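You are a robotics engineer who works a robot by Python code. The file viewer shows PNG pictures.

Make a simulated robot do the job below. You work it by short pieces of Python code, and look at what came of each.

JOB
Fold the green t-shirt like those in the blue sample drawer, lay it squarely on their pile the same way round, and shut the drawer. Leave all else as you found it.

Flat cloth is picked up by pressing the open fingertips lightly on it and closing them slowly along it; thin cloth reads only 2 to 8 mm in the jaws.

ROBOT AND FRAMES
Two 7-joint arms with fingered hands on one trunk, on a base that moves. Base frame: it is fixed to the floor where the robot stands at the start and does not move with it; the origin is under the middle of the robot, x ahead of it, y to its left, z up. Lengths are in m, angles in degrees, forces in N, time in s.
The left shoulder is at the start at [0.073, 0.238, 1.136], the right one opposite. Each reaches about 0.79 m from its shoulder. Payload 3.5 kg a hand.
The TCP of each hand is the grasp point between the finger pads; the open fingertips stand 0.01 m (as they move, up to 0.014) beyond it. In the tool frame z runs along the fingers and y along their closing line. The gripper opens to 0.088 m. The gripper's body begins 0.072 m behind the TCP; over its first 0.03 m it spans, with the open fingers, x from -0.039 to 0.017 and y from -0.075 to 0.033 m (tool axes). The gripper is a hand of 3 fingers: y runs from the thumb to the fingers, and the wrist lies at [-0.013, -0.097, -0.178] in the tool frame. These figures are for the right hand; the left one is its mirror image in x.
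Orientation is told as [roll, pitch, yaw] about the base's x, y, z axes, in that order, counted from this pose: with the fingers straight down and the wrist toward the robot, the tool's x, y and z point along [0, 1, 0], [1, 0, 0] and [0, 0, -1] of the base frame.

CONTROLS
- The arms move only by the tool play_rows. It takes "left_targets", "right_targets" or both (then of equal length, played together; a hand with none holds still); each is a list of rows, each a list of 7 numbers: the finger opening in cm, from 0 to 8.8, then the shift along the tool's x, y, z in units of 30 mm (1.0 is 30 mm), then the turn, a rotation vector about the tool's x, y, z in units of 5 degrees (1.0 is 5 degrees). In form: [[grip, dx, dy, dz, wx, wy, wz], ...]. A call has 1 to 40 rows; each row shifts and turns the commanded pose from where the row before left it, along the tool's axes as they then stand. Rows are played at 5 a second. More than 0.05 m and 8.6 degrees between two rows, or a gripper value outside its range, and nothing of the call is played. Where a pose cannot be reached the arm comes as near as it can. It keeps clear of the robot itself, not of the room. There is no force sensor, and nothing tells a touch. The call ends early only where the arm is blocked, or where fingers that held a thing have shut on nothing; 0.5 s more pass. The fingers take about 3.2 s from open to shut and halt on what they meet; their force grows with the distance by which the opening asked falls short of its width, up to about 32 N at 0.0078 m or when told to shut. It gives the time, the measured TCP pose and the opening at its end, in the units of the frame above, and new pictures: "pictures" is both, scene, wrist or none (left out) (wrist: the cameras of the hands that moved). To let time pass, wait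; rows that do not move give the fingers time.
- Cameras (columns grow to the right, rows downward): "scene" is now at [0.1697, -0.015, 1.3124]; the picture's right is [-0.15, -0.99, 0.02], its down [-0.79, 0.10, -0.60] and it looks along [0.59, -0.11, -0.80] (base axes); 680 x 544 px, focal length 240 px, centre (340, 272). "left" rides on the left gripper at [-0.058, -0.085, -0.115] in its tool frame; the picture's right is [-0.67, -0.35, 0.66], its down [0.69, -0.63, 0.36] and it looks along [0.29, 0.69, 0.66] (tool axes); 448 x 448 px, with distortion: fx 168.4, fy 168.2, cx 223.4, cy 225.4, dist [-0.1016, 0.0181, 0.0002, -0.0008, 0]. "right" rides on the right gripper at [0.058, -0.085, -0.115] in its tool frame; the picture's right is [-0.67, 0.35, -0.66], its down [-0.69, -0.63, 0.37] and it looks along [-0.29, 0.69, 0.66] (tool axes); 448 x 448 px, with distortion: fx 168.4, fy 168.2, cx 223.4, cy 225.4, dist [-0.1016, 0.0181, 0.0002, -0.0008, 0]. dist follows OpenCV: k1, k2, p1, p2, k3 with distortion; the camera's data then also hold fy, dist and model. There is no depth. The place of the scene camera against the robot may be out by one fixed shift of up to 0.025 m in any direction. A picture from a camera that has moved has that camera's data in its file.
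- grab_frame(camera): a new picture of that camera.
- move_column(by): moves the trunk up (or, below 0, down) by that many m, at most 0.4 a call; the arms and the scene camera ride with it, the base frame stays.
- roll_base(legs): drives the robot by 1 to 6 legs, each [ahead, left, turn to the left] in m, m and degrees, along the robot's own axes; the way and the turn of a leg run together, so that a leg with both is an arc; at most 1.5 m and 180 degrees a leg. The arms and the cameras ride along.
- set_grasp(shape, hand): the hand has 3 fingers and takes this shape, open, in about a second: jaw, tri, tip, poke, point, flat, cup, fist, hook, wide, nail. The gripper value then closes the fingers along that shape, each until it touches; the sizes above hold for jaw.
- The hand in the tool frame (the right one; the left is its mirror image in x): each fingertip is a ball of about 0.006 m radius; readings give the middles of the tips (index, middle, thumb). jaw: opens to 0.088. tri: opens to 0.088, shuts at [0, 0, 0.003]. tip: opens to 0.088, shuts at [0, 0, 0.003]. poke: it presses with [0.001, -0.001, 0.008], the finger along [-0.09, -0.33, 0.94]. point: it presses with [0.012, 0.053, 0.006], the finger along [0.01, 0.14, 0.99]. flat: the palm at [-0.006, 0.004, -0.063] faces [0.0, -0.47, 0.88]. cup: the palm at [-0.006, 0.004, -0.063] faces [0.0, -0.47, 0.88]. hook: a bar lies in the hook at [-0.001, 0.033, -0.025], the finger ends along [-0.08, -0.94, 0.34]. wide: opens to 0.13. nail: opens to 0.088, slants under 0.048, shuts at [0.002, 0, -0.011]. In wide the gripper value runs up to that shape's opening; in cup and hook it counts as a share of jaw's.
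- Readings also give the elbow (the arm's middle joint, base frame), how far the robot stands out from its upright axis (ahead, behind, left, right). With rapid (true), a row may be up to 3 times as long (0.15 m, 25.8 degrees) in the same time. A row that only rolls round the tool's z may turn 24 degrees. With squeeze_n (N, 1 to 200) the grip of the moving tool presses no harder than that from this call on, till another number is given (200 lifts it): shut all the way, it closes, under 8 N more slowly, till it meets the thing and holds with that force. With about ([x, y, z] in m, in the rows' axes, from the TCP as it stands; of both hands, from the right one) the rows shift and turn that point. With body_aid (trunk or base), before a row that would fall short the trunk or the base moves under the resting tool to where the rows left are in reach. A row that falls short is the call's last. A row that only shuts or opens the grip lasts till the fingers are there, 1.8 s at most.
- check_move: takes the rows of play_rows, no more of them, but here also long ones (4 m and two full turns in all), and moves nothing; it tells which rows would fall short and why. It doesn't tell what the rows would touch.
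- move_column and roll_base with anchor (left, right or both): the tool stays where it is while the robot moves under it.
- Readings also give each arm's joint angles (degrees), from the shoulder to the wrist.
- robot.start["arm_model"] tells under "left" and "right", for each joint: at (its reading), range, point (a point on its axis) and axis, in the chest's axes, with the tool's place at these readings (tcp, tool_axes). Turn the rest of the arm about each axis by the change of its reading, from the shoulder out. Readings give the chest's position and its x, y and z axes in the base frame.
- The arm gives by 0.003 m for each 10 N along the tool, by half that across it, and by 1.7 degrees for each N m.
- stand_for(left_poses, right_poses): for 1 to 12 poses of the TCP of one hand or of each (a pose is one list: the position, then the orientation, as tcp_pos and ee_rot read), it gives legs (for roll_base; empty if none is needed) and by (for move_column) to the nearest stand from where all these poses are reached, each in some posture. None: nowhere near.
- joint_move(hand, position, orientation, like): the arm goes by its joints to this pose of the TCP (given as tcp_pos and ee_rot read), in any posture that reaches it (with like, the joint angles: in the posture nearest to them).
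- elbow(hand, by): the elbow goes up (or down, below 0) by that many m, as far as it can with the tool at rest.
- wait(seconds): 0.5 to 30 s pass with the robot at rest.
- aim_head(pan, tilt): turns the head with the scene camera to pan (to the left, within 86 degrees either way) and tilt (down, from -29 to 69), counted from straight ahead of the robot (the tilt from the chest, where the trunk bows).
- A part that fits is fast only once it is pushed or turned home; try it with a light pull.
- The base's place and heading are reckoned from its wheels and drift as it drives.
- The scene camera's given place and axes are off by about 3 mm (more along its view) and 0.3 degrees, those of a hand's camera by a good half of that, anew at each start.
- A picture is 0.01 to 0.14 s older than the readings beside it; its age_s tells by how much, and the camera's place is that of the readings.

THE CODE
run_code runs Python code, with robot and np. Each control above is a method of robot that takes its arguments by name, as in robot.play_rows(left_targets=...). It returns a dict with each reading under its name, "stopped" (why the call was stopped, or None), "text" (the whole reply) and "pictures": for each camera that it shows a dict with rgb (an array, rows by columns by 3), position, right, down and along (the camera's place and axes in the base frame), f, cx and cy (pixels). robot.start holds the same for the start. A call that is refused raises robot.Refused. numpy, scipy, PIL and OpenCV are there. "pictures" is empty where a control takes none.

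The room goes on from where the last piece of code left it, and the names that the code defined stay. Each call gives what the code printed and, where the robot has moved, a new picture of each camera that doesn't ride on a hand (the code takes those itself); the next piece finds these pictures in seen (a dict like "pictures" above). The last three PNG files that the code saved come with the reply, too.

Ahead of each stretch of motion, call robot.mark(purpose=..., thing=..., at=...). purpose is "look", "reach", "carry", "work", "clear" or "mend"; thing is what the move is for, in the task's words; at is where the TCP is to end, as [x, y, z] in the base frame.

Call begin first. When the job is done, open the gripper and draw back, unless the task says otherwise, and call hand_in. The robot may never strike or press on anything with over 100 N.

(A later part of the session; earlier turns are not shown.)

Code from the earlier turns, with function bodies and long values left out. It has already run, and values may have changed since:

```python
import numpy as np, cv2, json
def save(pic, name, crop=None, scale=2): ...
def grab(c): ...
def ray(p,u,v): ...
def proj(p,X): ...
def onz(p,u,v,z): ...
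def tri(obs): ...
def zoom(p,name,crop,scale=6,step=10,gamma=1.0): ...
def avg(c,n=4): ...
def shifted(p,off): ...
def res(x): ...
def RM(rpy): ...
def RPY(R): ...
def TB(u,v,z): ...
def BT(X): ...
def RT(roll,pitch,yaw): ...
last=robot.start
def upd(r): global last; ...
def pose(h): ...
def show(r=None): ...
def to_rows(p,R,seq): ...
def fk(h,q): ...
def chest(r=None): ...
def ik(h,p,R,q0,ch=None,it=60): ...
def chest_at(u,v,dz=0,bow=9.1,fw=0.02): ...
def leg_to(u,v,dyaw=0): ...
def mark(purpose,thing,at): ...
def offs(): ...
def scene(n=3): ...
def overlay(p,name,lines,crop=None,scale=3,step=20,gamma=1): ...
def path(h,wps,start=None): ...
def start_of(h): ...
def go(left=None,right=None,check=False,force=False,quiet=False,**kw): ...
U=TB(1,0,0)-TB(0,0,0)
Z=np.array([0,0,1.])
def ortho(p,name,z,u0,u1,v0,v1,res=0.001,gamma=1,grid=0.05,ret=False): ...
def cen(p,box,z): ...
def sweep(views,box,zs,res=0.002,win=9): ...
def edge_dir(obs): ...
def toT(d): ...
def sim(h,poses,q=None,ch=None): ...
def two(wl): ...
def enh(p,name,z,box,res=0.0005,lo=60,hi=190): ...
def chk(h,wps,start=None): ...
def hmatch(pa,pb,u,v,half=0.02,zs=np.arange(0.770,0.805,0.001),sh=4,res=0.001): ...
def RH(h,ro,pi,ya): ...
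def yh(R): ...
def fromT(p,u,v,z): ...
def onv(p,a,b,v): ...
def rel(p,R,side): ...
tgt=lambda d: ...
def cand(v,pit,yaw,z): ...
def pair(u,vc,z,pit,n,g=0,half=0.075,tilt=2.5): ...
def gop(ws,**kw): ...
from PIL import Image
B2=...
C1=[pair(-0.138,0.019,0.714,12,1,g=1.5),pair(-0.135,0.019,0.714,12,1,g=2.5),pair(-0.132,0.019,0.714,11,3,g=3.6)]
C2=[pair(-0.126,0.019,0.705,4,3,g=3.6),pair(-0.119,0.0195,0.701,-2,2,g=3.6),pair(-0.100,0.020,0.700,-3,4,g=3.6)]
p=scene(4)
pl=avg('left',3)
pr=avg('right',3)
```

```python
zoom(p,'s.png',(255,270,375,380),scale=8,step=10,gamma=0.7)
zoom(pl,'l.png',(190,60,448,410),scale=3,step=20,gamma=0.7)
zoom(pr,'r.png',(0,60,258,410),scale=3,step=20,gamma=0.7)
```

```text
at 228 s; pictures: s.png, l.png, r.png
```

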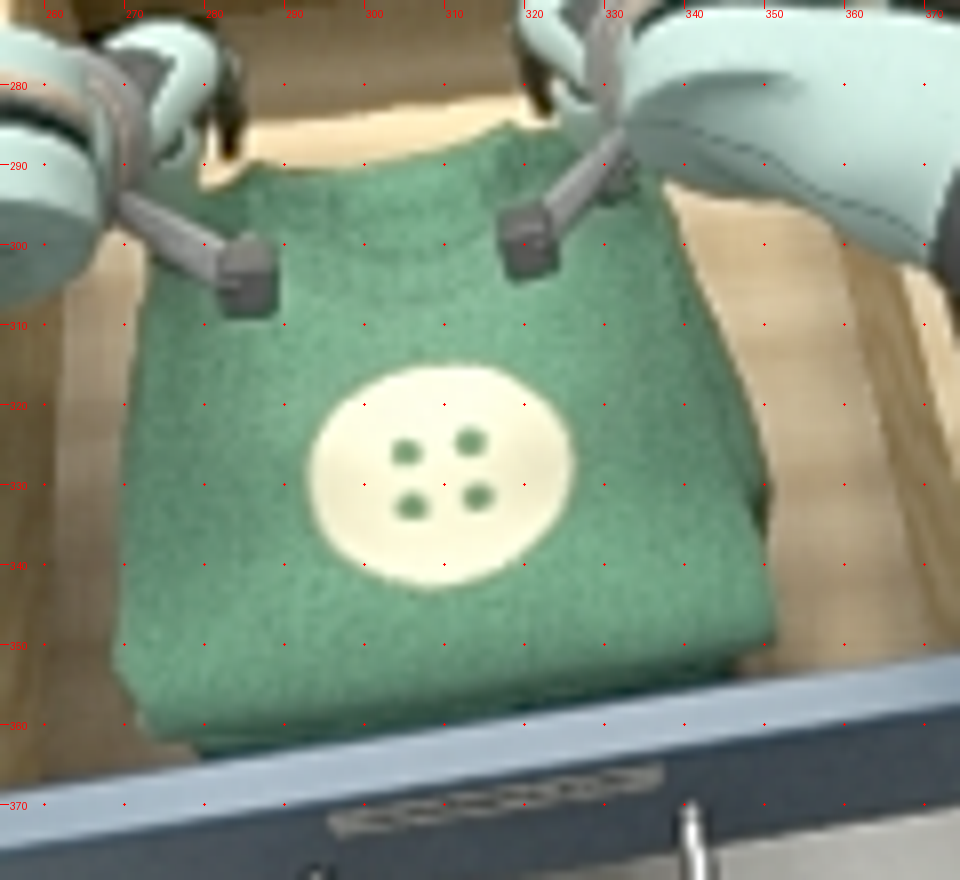

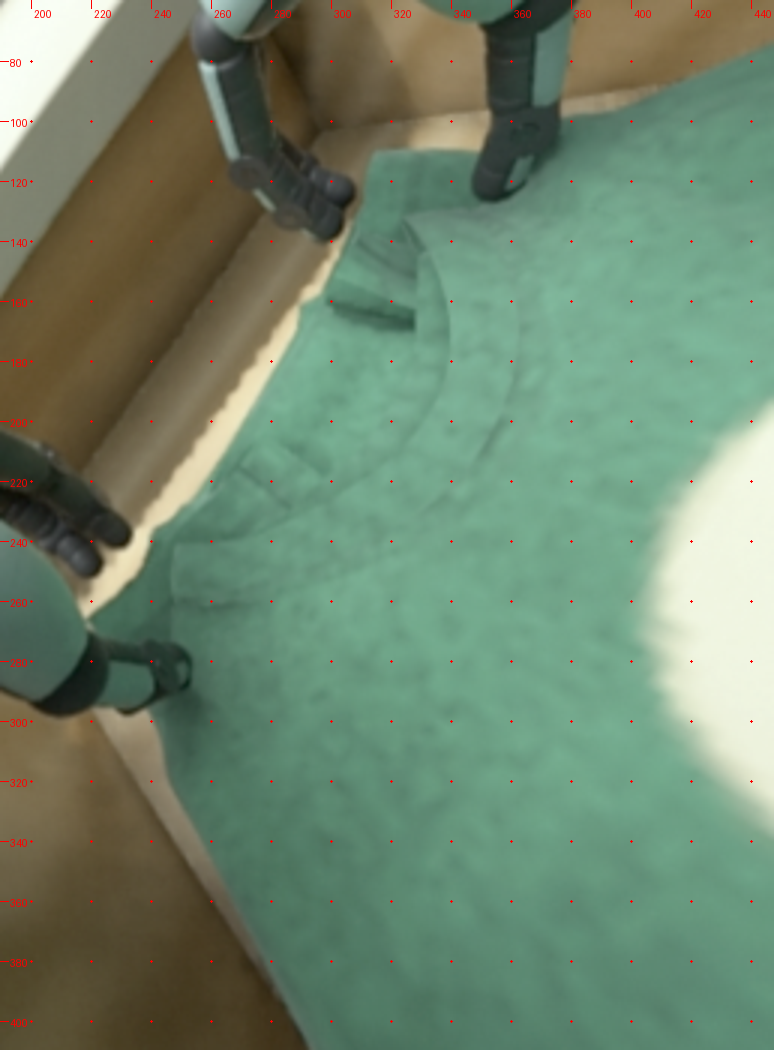

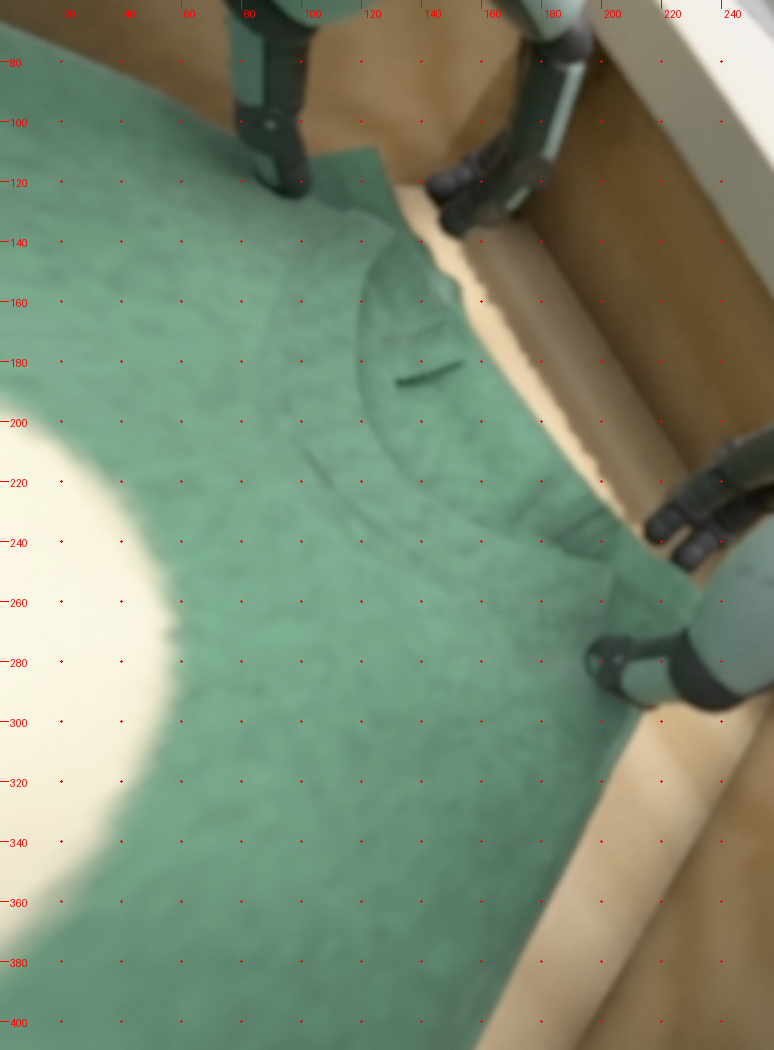

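```python
for n,obs in [('L neck',[(pl,247.5,241),(pr,131,137)]),('R neck',[(pl,325,131.5),(pr,204,247)])]:
    X,e=tri(obs);print(n,BT(X).round(4),e)
for z in (0.685,0.695,0.705):
    print(z,'hemR',BT(onz(pl,314,110,z)).round(3),'hemL',BT(onz(pr,125,108.5,z)).round(3),'hem mid',BT(onz(pl,277,190,z)).round(3),BT(onz(pr,175,193,z)).round(3))
# print circle: fit height from outline in three cameras
def mask(pp):
    a=pp['rgb'].astype(float);return (a[...,0]>170)&(a[...,0]>0.85*a[...,1])
for z in (0.70,0.71,0.72,0.73):
    out=[]
    for pp,q in ((p,(309.5,315)),(pl,(404,268)),(pr,(58,272))):
        a,us,vs=ortho(pp,'',z,-0.29,-0.15,-0.06,0.08,res=0.0005,ret=True)
        m=mask({'rgb':a}); rows=np.where(m.sum(1)>15)[0]
        out.append(round(us[rows[0]],4) if len(rows) else None)
    print(z,'print far edge',out,'holes',[BT(onz(p,*q,z))[:2].round(3) for q in [(305.3,325.8),(313.2,324.6),(306,332.6),(314.3,331.4)]])
```

```text
L neck [-0.1072  0.0718  0.7025] [0.0005, 0.0005]
R neck [-0.1052 -0.0426  0.7032] [0.0016, 0.0016]
0.685 hemR [-0.059 -0.088  0.685] hemL [-0.078  0.129  0.685] hem mid [-0.084  0.015  0.685] [-0.08   0.018  0.685]
0.695 hemR [-0.071 -0.076  0.695] hemL [-0.087  0.116  0.695] hem mid [-0.094  0.019  0.695] [-0.09   0.014  0.695]
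0.705 hemR [-0.082 -0.065  0.705] hemL [-0.097  0.104  0.705] hem mid [-0.103  0.022  0.705] [-0.099  0.01   0.705]
0.7 print far edge [np.float64(-0.1845), np.float64(-0.192), np.float64(-0.1895)] holes [array([-0.216,  0.021]), array([-0.215, -0.002]), array([-0.237,  0.02 ]), array([-0.236, -0.003])]
0.71 print far edge [np.float64(-0.1895), np.float64(-0.193), np.float64(-0.1905)] holes [array([-0.221,  0.02 ]), array([-0.22 , -0.002]), array([-0.241,  0.019]), array([-0.241, -0.003])]
0.72 print far edge [np.float64(-0.195), np.float64(-0.1945), np.float64(-0.1915)] holes [array([-0.226,  0.02 ]), array([-0.225, -0.002]), array([-0.246,  0.019]), array([-0.246, -0.004])]
0.73 print far edge [np.float64(-0.2005), np.float64(-0.1955), np.float64(-0.1925)] holes [array([-0.231,  0.019]), array([-0.23 , -0.002]), array([-0.251,  0.018]), array([-0.25 , -0.004])]
at 228 s; pictures: none, as the robot has not moved
```

```python
C3=[pair(-0.104,0.019,0.718,-2,2,g=3.6,half=0.074),pair(-0.135,0.017,0.728,0,2,g=3.6,half=0.071),pair(-0.158,0.015,0.722,0,2,g=3.6,half=0.068),pair(-0.160,0.015,0.701,0,3,g=3.6,half=0.068),pair(-0.137,0.019,0.7005,0,5,g=3.6,half=0.068)]
mark('work','green t-shirt',(C3[-1][0][0]+C3[-1][1][0])/2)
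r=gop(C3)
p=scene(4); pl=avg('left',3); pr=avg('right',3)
ortho(p,'o.png',0.70,-0.40,0.02,-0.22,0.22,res=0.0005,gamma=0.7)
Image.fromarray(np.hstack([pl['rgb'],pr['rgb']])).resize((1792,896),Image.BICUBIC).save('w.png')
```

```text
left_targets 14 max step 0.018 1.0
right_targets 14 max step 0.018 1.0
{"left joints allow a turn about the tool's z of": [30.0, -100.0], "right joints allow a turn about the tool's z of": [80.0, -80.0]}
t 231.6 stopped: None
left T [-0.1395  0.0837  0.7014] [ -0.2   0.3 -13.4] gap 0.036 elbow [-0.4   0.33  0.97] q [50.9, 35.0, -66.3, 82.2, 39.4, -58.7, 73.8]
right T [-0.1357 -0.0503  0.7013] [ 0.1  0.2 18.3] gap 0.0346 elbow [-0.42 -0.3   0.93] q [45.1, 17.1, -49.8, 73.2, 33.7, -64.8, 58.0]
base [-0.682 -0.023  0.   ] 0.0 chest [-0.669 -0.025  1.153] bow 7.9 [-0.23, 0.225] [0.6, 0.26, 0.42, 0.35]
at 234 s; pictures: scene, o.png, w.png
```

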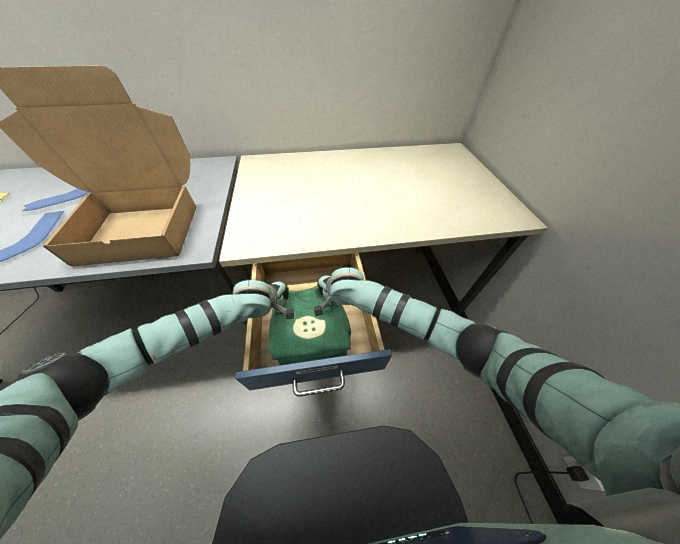

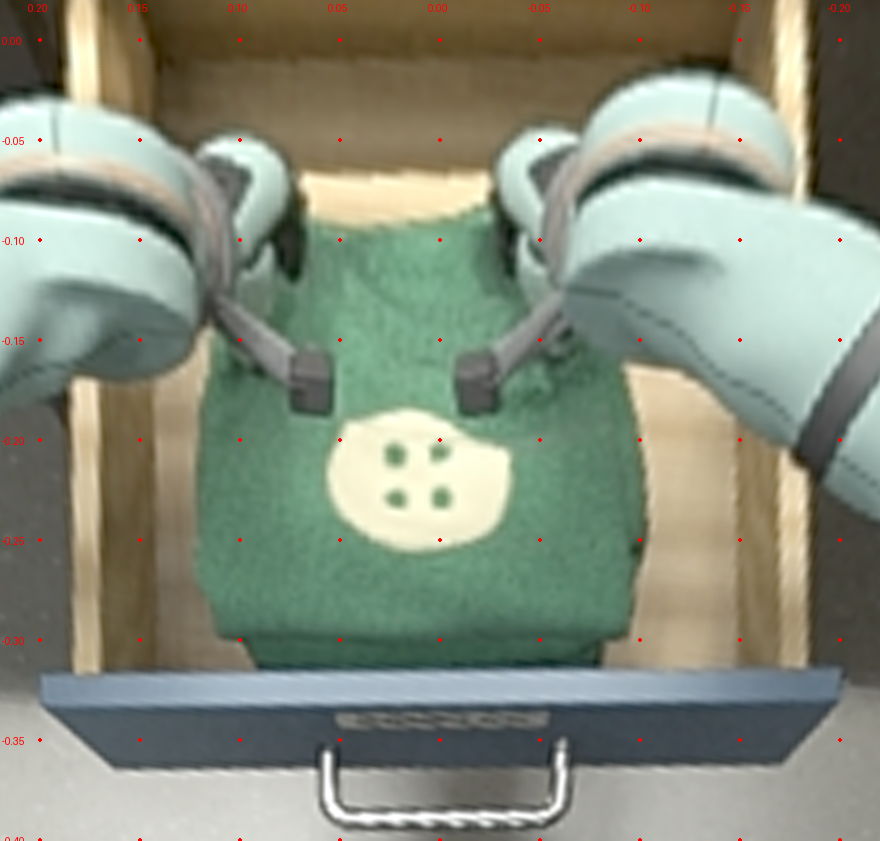

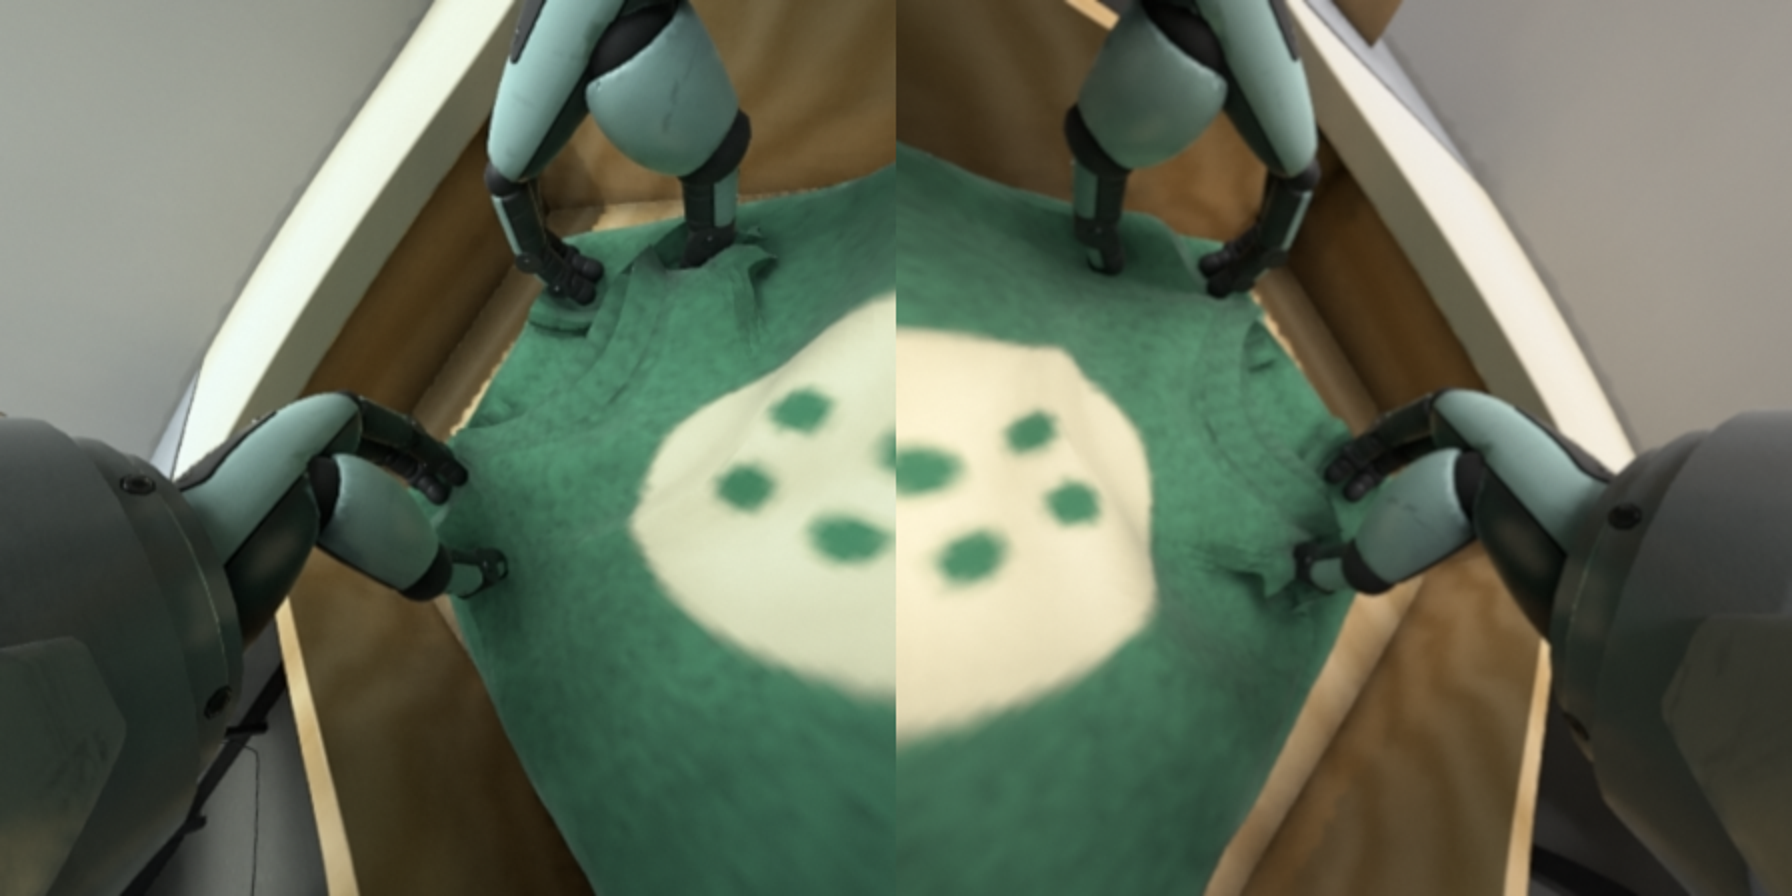

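```python
zoom(pl,'l.png',(220,70,448,260),scale=5,step=20,gamma=0.7)
zoom(pr,'r.png',(90,110,260,330),scale=5,step=20,gamma=0.7)
zoom(p,'s.png',(255,270,375,380),scale=8,step=10,gamma=0.7)
```

```text
at 234 s; pictures: l.png, r.png, s.png
```

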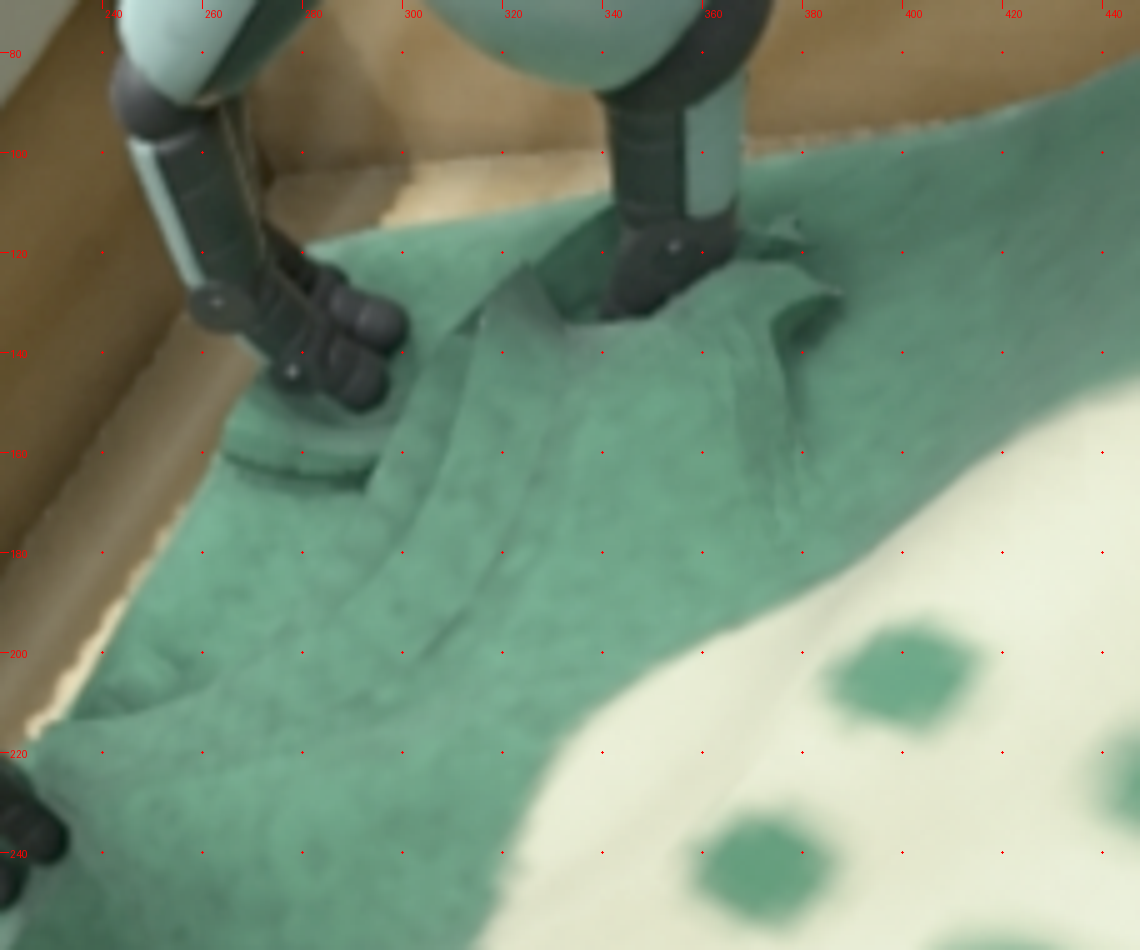

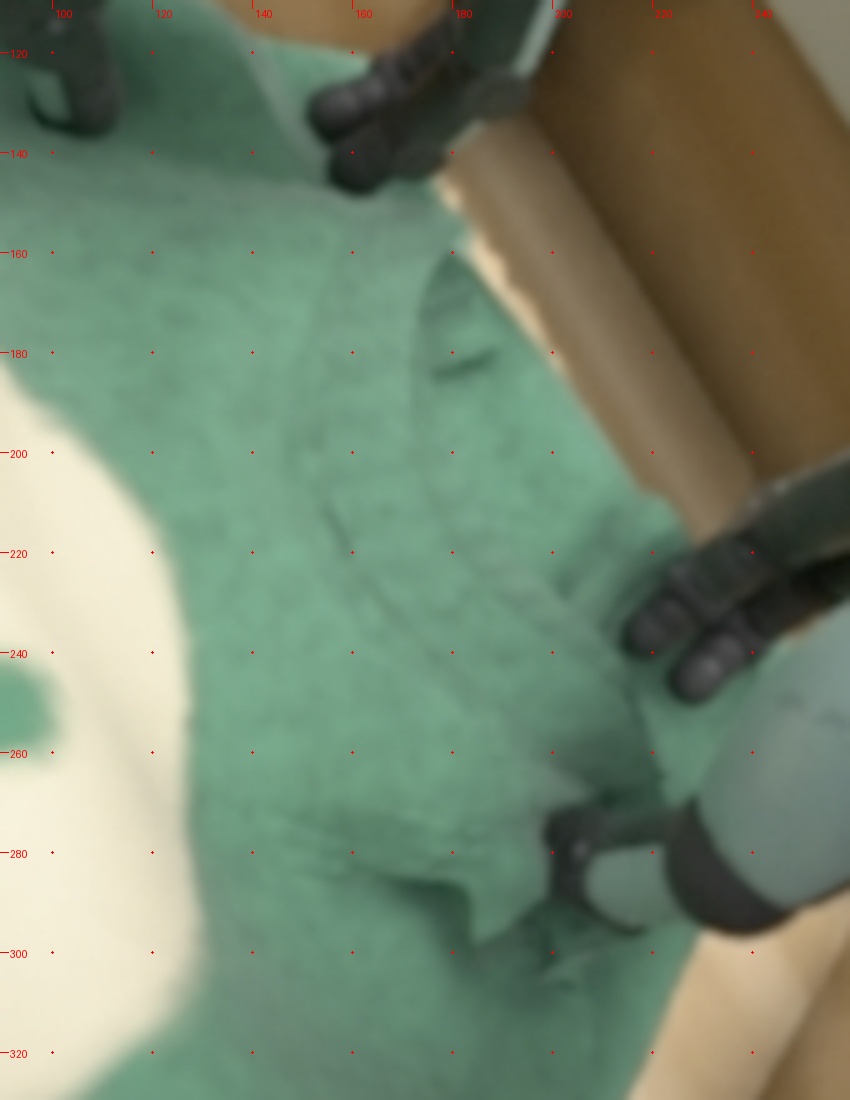

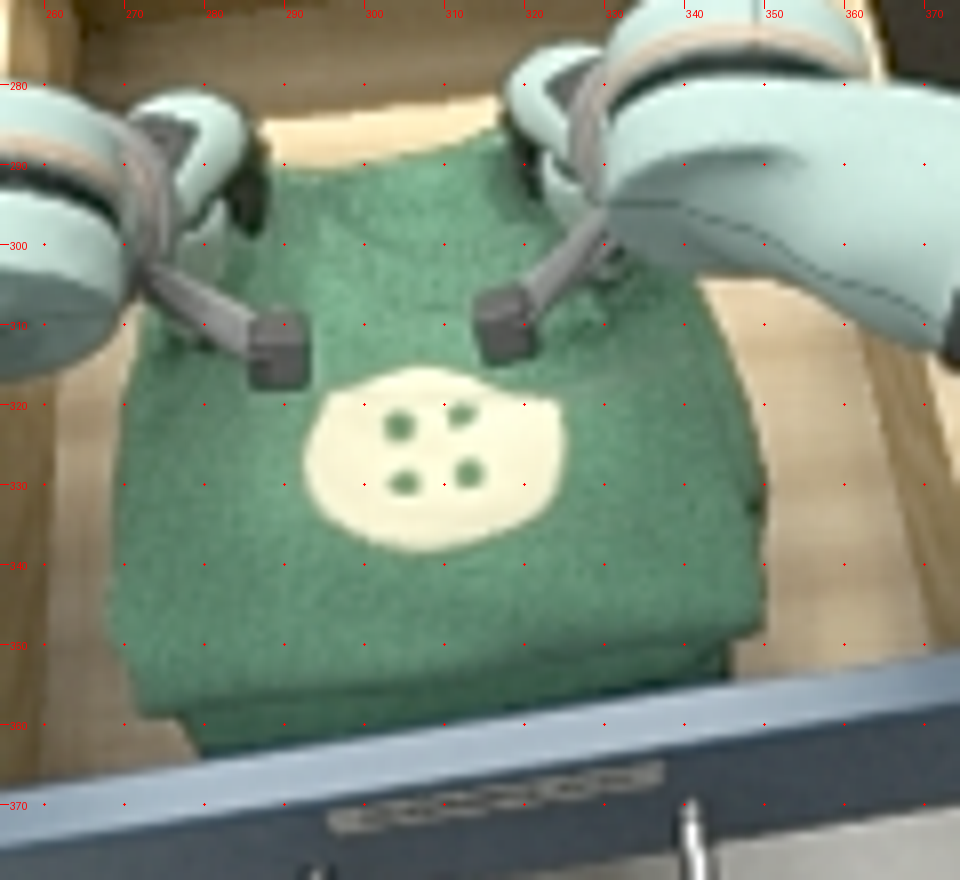

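```python
def thumb_pose(h,u,v,zb,pit,g=3.6,yaw=None):
    R=RT(0,pit,(18.5 if h=='right' else -13.5) if yaw is None else yaw)
    t=np.array(last[h+'_fingertips'][2])
    return TB(u,v,zb+0.006)-R@t,R
for h in ('left','right'):
    P,R=pose(h);print(h,np.array(last[h+'_fingertips']).round(3),[BT(P+R@np.array(t)).round(4) for t in last[h+'_fingertips']])
P1,R1=thumb_pose('right',-0.150,-0.058,0.697,-10)
P2,R2=thumb_pose('right',-0.128,-0.058,0.698,-12)
mark('mend','green t-shirt',P2)
r=go(right=[(P1,R1,3.6,2),(P2,R2,3.6,4)])
pl=avg('left',3); pr=avg('right',3)
zoom(pl,'l.png',(220,70,448,260),scale=5,step=20,gamma=0.7)
zoom(pr,'r.png',(60,110,260,330),scale=4,step=20,gamma=0.7)
```

```text
left [[-0.006  0.024  0.004]
 [ 0.008  0.024  0.003]
 [ 0.001 -0.026  0.003]] [array([-0.117 ,  0.0726,  0.697 ]), array([-0.1141,  0.0864,  0.6982]), array([-0.1646,  0.0905,  0.6986])]
right [[ 0.005  0.024  0.003]
 [-0.009  0.024  0.005]
 [ 0.002 -0.025  0.003]] [array([-0.1143, -0.0375,  0.6984]), array([-0.1097, -0.0512,  0.6965]), array([-0.1601, -0.0563,  0.6988])]
right_targets 6 max step 0.007 5.0
{"right joints allow a turn about the tool's z of": [70.0, -40.0]}
t 235.9 stopped: None
left T [-0.1395  0.0842  0.7011] [ -0.2   0.3 -13.4] gap 0.0364 elbow [-0.4   0.33  0.97] q [50.8, 35.1, -66.2, 82.4, 39.3, -58.8, 73.9]
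right T [-0.1057 -0.0532  0.7119] [  0.  -11.7  18.4] gap 0.0349 elbow [-0.43 -0.31  0.92] q [43.2, 18.2, -49.4, 73.2, 18.7, -51.9, 60.2]
base [-0.682 -0.022  0.   ] 0.0 chest [-0.668 -0.025  1.153] bow 7.9 [-0.23, 0.225] [0.63, 0.26, 0.42, 0.36]
at 236 s; pictures: scene, l.png, r.png
```

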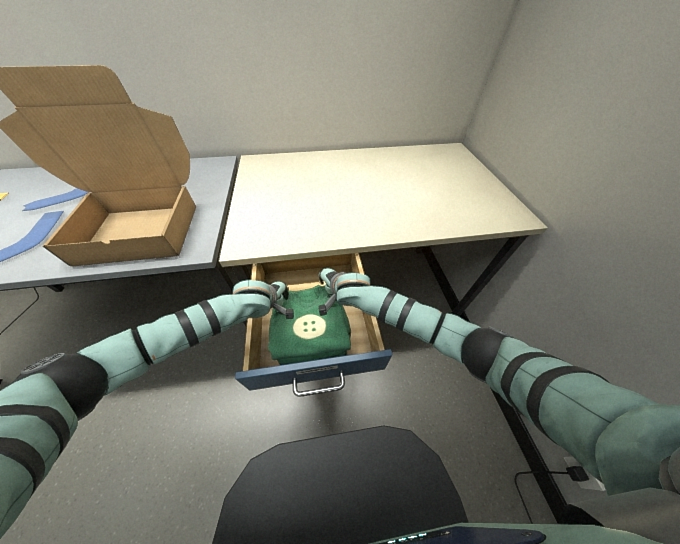

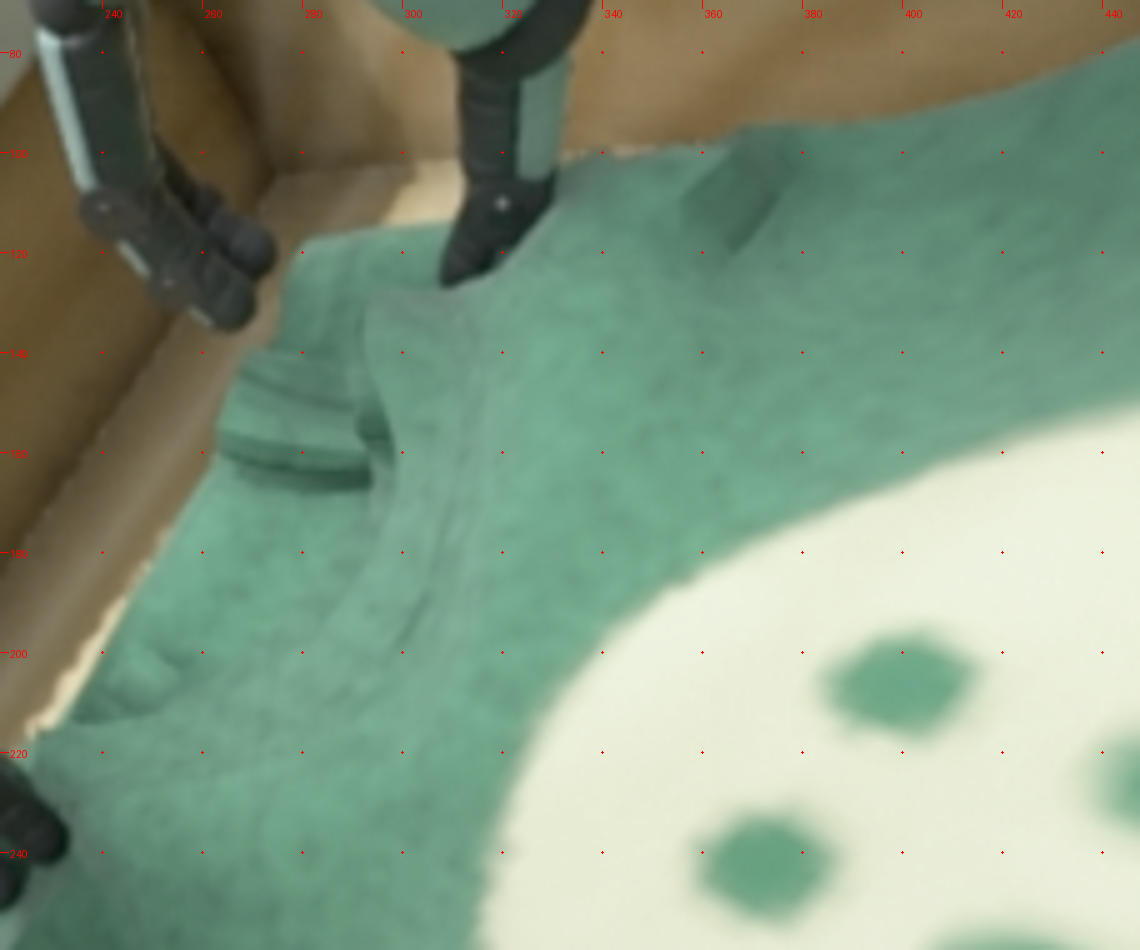

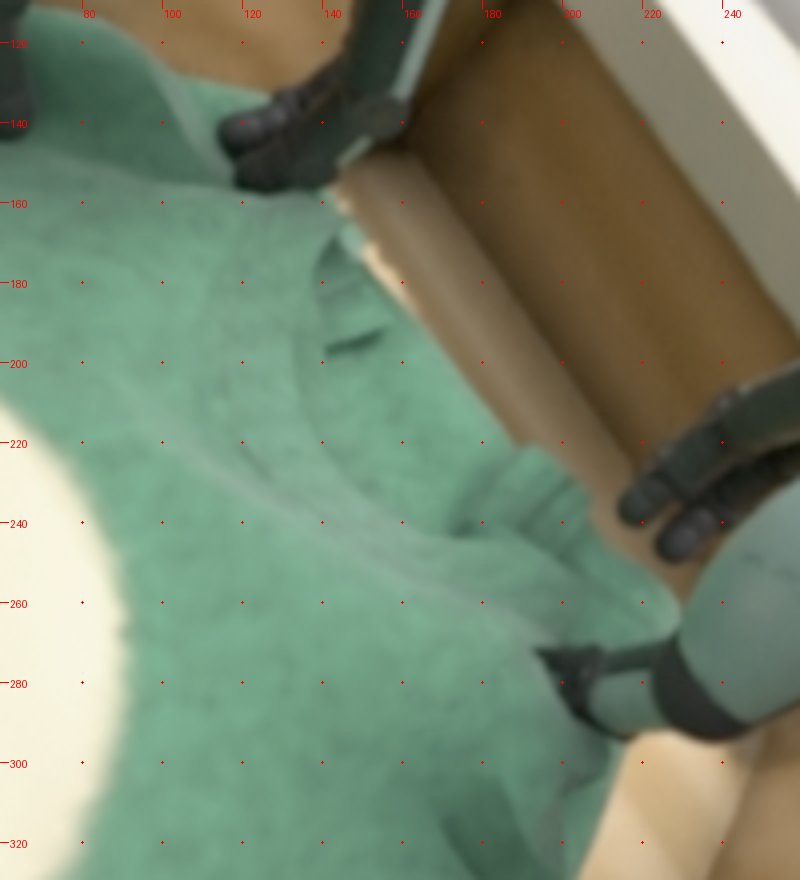

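```python
P3,R3=thumb_pose('right',-0.102,-0.058,0.697,-14)
mark('mend','green t-shirt',P3)
r=go(right=[(P3,R3,3.6,5)])
pl=avg('left',3); pr=avg('right',3); p=scene(4)
zoom(pl,'l.png',(200,60,428,250),scale=5,step=20,gamma=0.7)
zoom(pr,'r.png',(60,110,260,330),scale=4,step=20,gamma=0.7)
ortho(p,'o.png',0.70,-0.40,0.02,-0.22,0.22,res=0.0005,gamma=0.7)
```

```text
right_targets 5 max step 0.005 0.4
{"right joints allow a turn about the tool's z of": [80.0, -30.0]}
t 237.3 stopped: None
left T [-0.1396  0.0843  0.701 ] [ -0.2   0.3 -13.3] gap 0.0367 elbow [-0.4   0.33  0.97] q [50.8, 35.1, -66.2, 82.4, 39.2, -58.8, 73.9]
right T [-0.0809 -0.0514  0.7115] [ -0.2 -13.9  18.5] gap 0.0349 elbow [-0.41 -0.3   0.93] q [46.5, 17.0, -50.7, 66.3, 16.2, -45.7, 60.4]
base [-0.682 -0.022  0.   ] 0.0 chest [-0.668 -0.025  1.153] bow 7.9 [-0.23, 0.225] [0.65, 0.26, 0.42, 0.35]
at 239 s; pictures: scene, l.png, r.png, o.png
```

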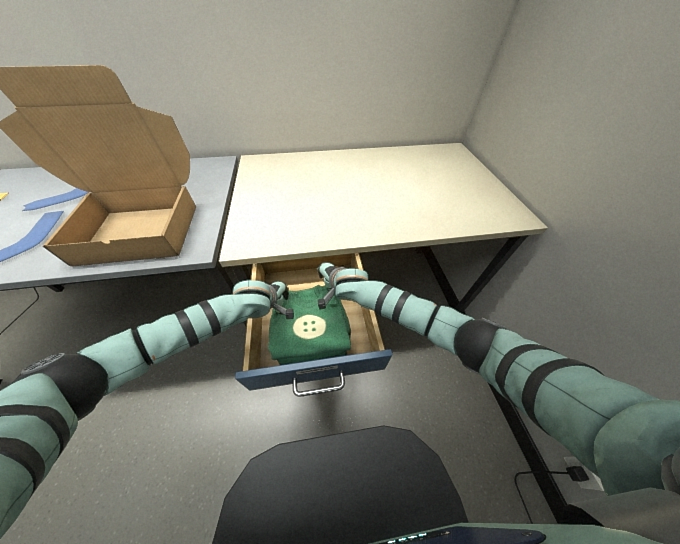

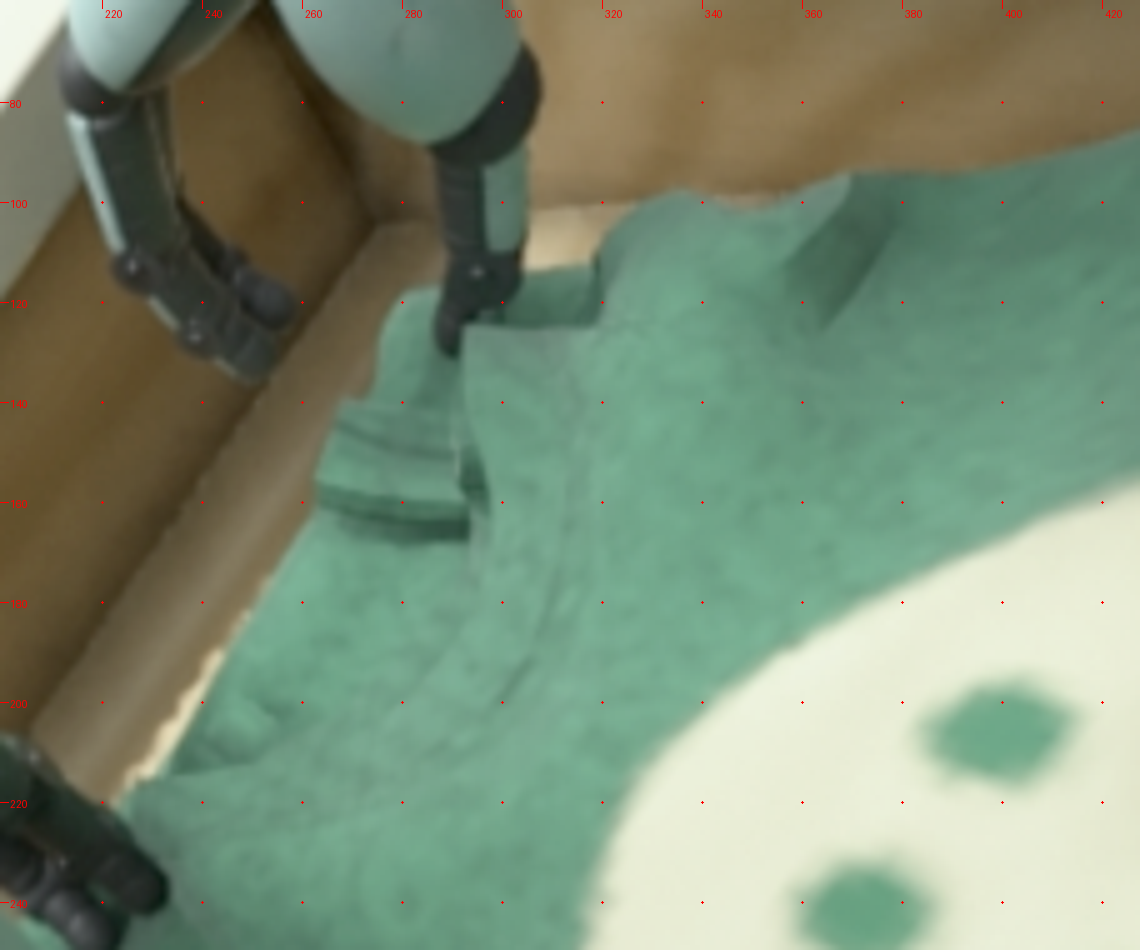

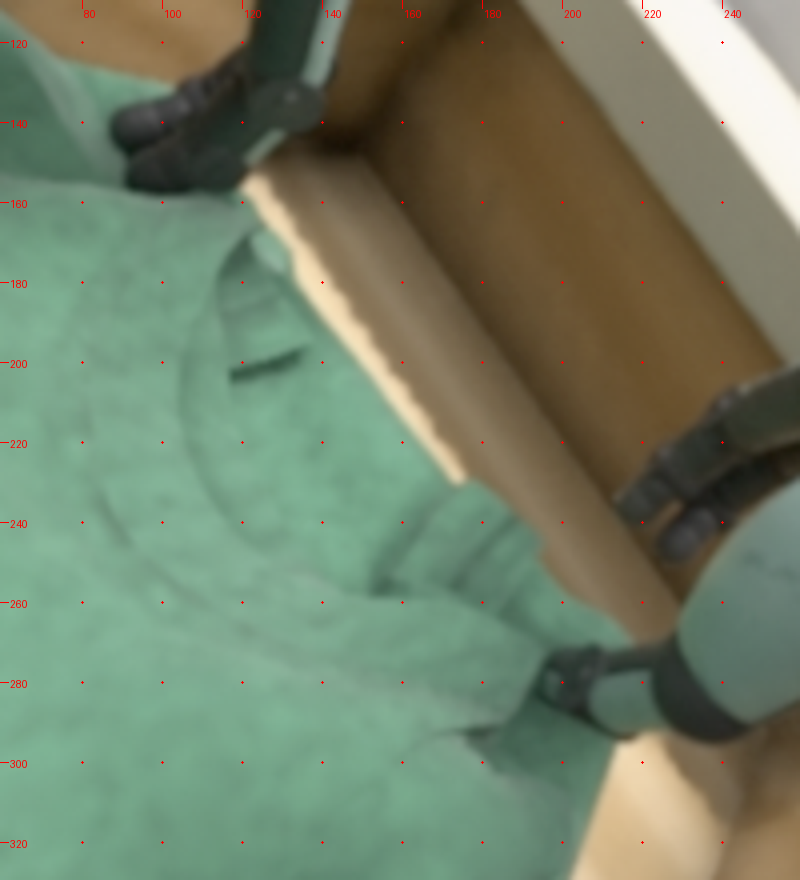

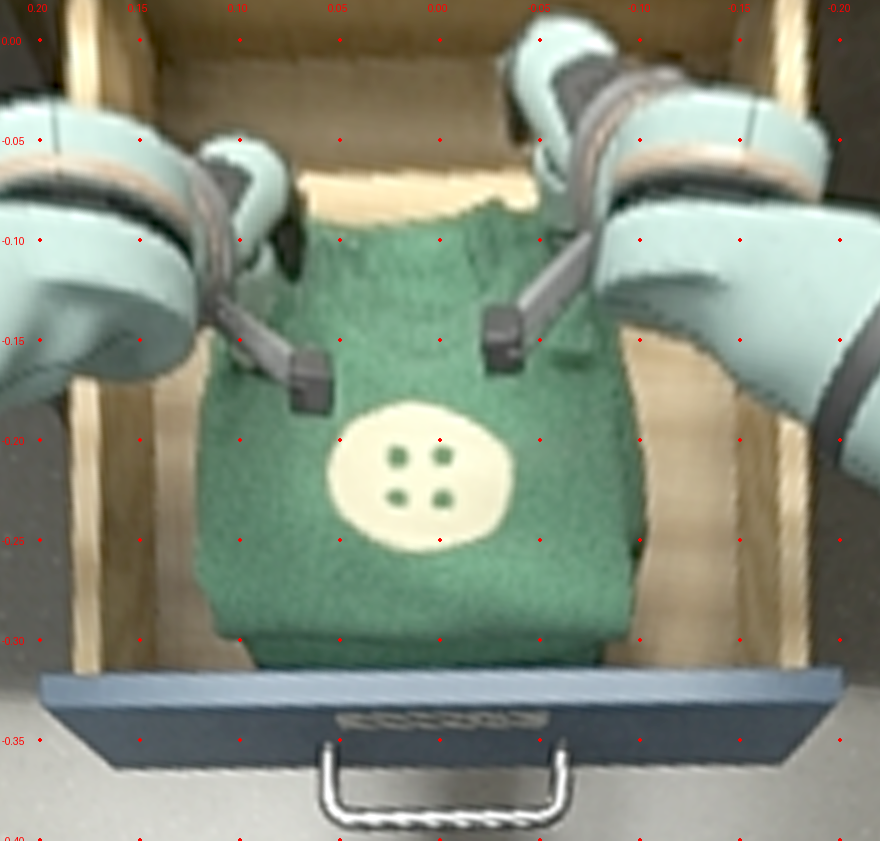

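```python
for n,obs in [('R neck',[(pl,292.5,124.5),(pr,194,273)]),('R rib end',[(pl,317,125),(pr,186,291)]),('L neck',[(pl,224,219),(pr,122,161)]),('pleat',[(pl,293,166),(pr,153,257)])]:
    X,e=tri(obs);print(n,BT(X).round(4),e)
zoom(pr,'r.png',(0,90,260,448),scale=3,step=20,gamma=0.7)
zoom(p,'s.png',(255,270,375,380),scale=8,step=10,gamma=0.7)
zoom(pl,'l.png',(160,60,448,448),scale=2.7,step=20,gamma=0.7)
```

```text
R neck [-0.1139 -0.0484  0.7115] [0.0002, 0.0002]
R rib end [-0.1311 -0.0539  0.7079] [0.0039, 0.0039]
L neck [-0.1017  0.0621  0.7034] [0.0006, 0.0006]
pleat [-0.1196 -0.021   0.6876] [0.0027, 0.0027]
at 239 s; pictures: r.png, s.png, l.png
```

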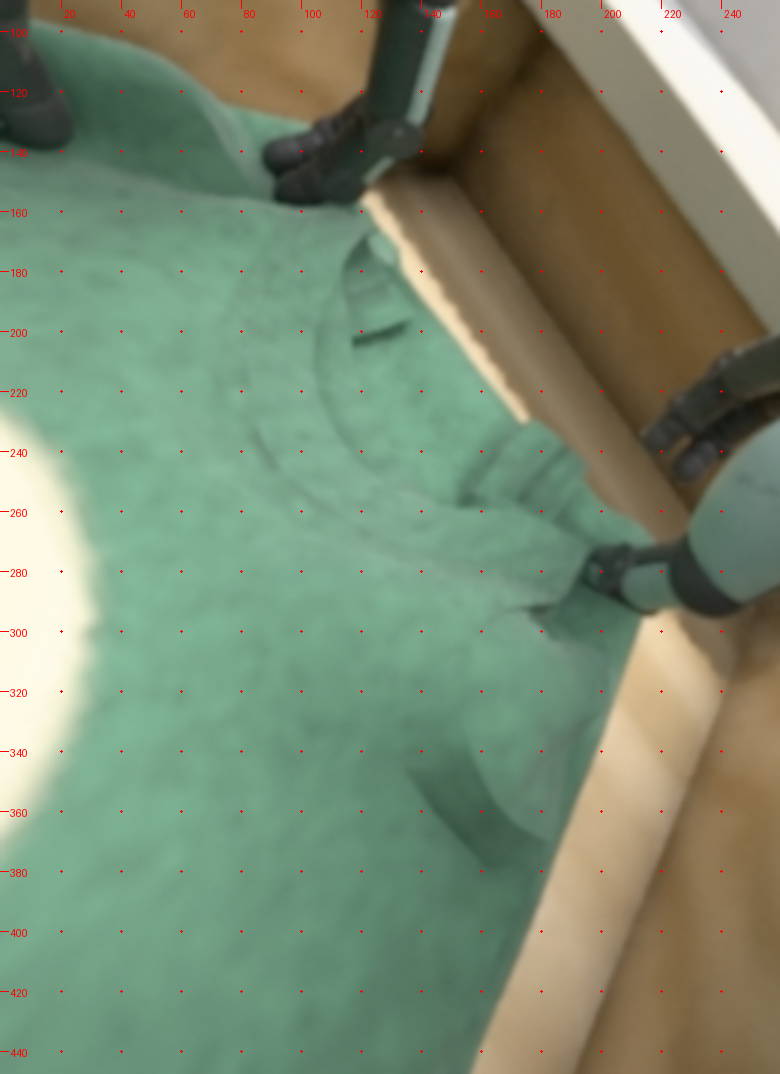

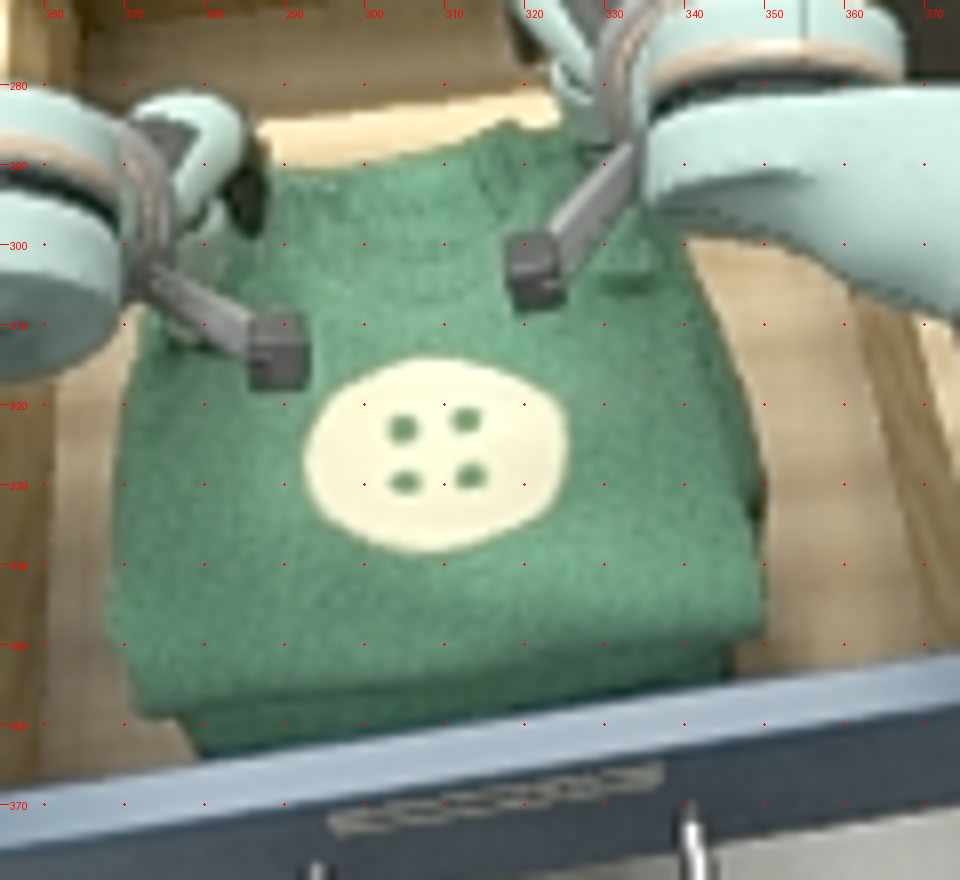

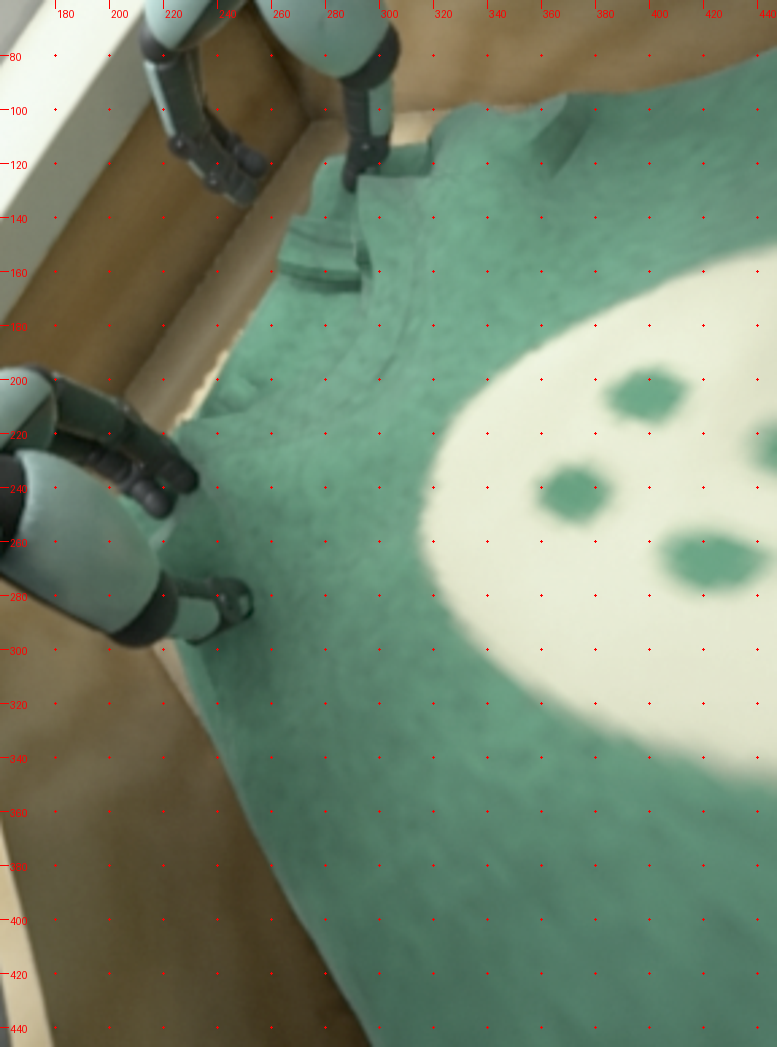

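```python
for obs in [[(p,304.8,323),(pl,372,242)],[(p,312.7,321.8),(pl,399,206)],[(p,305,329.7),(pl,422,267)]]:
    X,e=tri(obs);print(BT(X).round(4),e)
for k,v in list(globals().items()):
    if isinstance(v,dict) and 'rgb' in v: print(k,BT(v['position']).round(3),v['rgb'].shape)
import os,glob
print(sorted([(round(os.path.getmtime(f)),f) for f in glob.glob('*.png')]))
```

```text
[-0.2178  0.021   0.7184] [0.0009, 0.0009]
[-0.2176 -0.0008  0.7182] [0.0013, 0.0013]
[-0.2378  0.0214  0.7192] [0.0006, 0.0006]
p [-0.527 -0.019  1.328] (544, 680, 3)
S0 [-0.534 -0.134  1.312] (544, 680, 3)
L0 [-0.286  0.052  0.986] (448, 448, 3)
R0 [-0.236 -0.194  1.013] (448, 448, 3)
S [-0.527 -0.019  1.329] (544, 680, 3)
pp [-0.201 -0.031  0.812] (448, 448, 3)
S1 [-0.437 -0.246  1.309] (544, 680, 3)
L1 [-0.176 -0.056  0.692] (448, 448, 3)
L [-0.384  0.041  1.024] (448, 448, 3)
S2 [-0.433 -0.245  1.307] (544, 680, 3)
S3 [-0.434 -0.245  1.307] (544, 680, 3)
P_ [-0.434 -0.245  1.307] (544, 680, 3)
SAMPLE [-0.434 -0.245  1.307] (544, 680, 3)
R_ [-0.382 -0.037  1.024] (448, 448, 3)
Lp [ 0.04  -0.16   1.207] (448, 448, 3)
L2 [-0.084 -0.124  0.911] (448, 448, 3)
PILE [-0.459 -0.212  1.219] (544, 680, 3)
pl [-0.234  0.047  0.817] (448, 448, 3)
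pr [-0.203 -0.031  0.803] (448, 448, 3)
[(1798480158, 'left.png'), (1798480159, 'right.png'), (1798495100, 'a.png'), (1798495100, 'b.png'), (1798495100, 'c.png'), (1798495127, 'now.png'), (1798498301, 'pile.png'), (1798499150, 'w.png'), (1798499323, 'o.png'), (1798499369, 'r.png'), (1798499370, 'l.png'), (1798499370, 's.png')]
at 239 s; pictures: none, as the robot has not moved
```

```python
Pr0,Rr0=start_of('right')
Rr=RT(0,0,7)
wr=[(Pr0+Z*0.036+U*0.002,RT(0,-12,17),4.2,2),(TB(-0.125,-0.054,0.757),RT(0,-6,12),5.2,2),(TB(-0.172,-0.055,0.745),RT(0,-1,8),6.0,2),(TB(-0.178,-0.055,0.722),Rr,6.0,2),(TB(-0.178,-0.055,0.699),Rr,6.0,3),(TB(-0.152,-0.053,0.6985),Rr,7.0,6)]
Pl0,Rl0=start_of('left')
Pl1,Rl1=thumb_pose('left',-0.164,0.0905,0.690,-10)
Pl2,Rl2=thumb_pose('left',-0.143,0.095,0.689,-10)
wl=[(Pl0,Rl0,3.6,8),(Pl1,Rl1,3.6,3),(Pl2,Rl2,3.6,6)]
mark('mend','green t-shirt',wr[-1][0])
r=go(left=wl,right=wr)
pl=avg('left',3); pr=avg('right',3); p=scene(4)
ortho(p,'o.png',0.70,-0.40,0.02,-0.22,0.22,res=0.0005,gamma=0.7)
Image.fromarray(np.hstack([pl['rgb'],pr['rgb']])).resize((1792,896),Image.BICUBIC).save('w.png')
```

```text
left_targets 17 max step 0.006 3.3
right_targets 17 max step 0.03 3.9
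{"left joints allow a turn about the tool's z of": [100.0, -120.0], "right joints allow a turn about the tool's z of": [60.0, -100.0]}
t 242.6 stopped: None
left T [-0.1208  0.0877  0.7037] [ -0.1  -9.7 -13.2] gap 0.0364 elbow [-0.42  0.33  0.96] q [46.9, 34.5, -63.7, 81.5, 22.6, -51.3, 78.0]
right T [-0.154  -0.0535  0.7   ] [0.2 0.1 6.9] gap 0.0738 elbow [-0.44 -0.29  0.91] q [40.6, 14.3, -47.4, 77.2, 26.2, -74.7, 72.7]
base [-0.682 -0.023  0.   ] 0.0 chest [-0.671 -0.025  1.153] bow 7.7 [-0.23, 0.225] [0.61, 0.26, 0.43, 0.34]
at 245 s; pictures: scene, o.png, w.png
```

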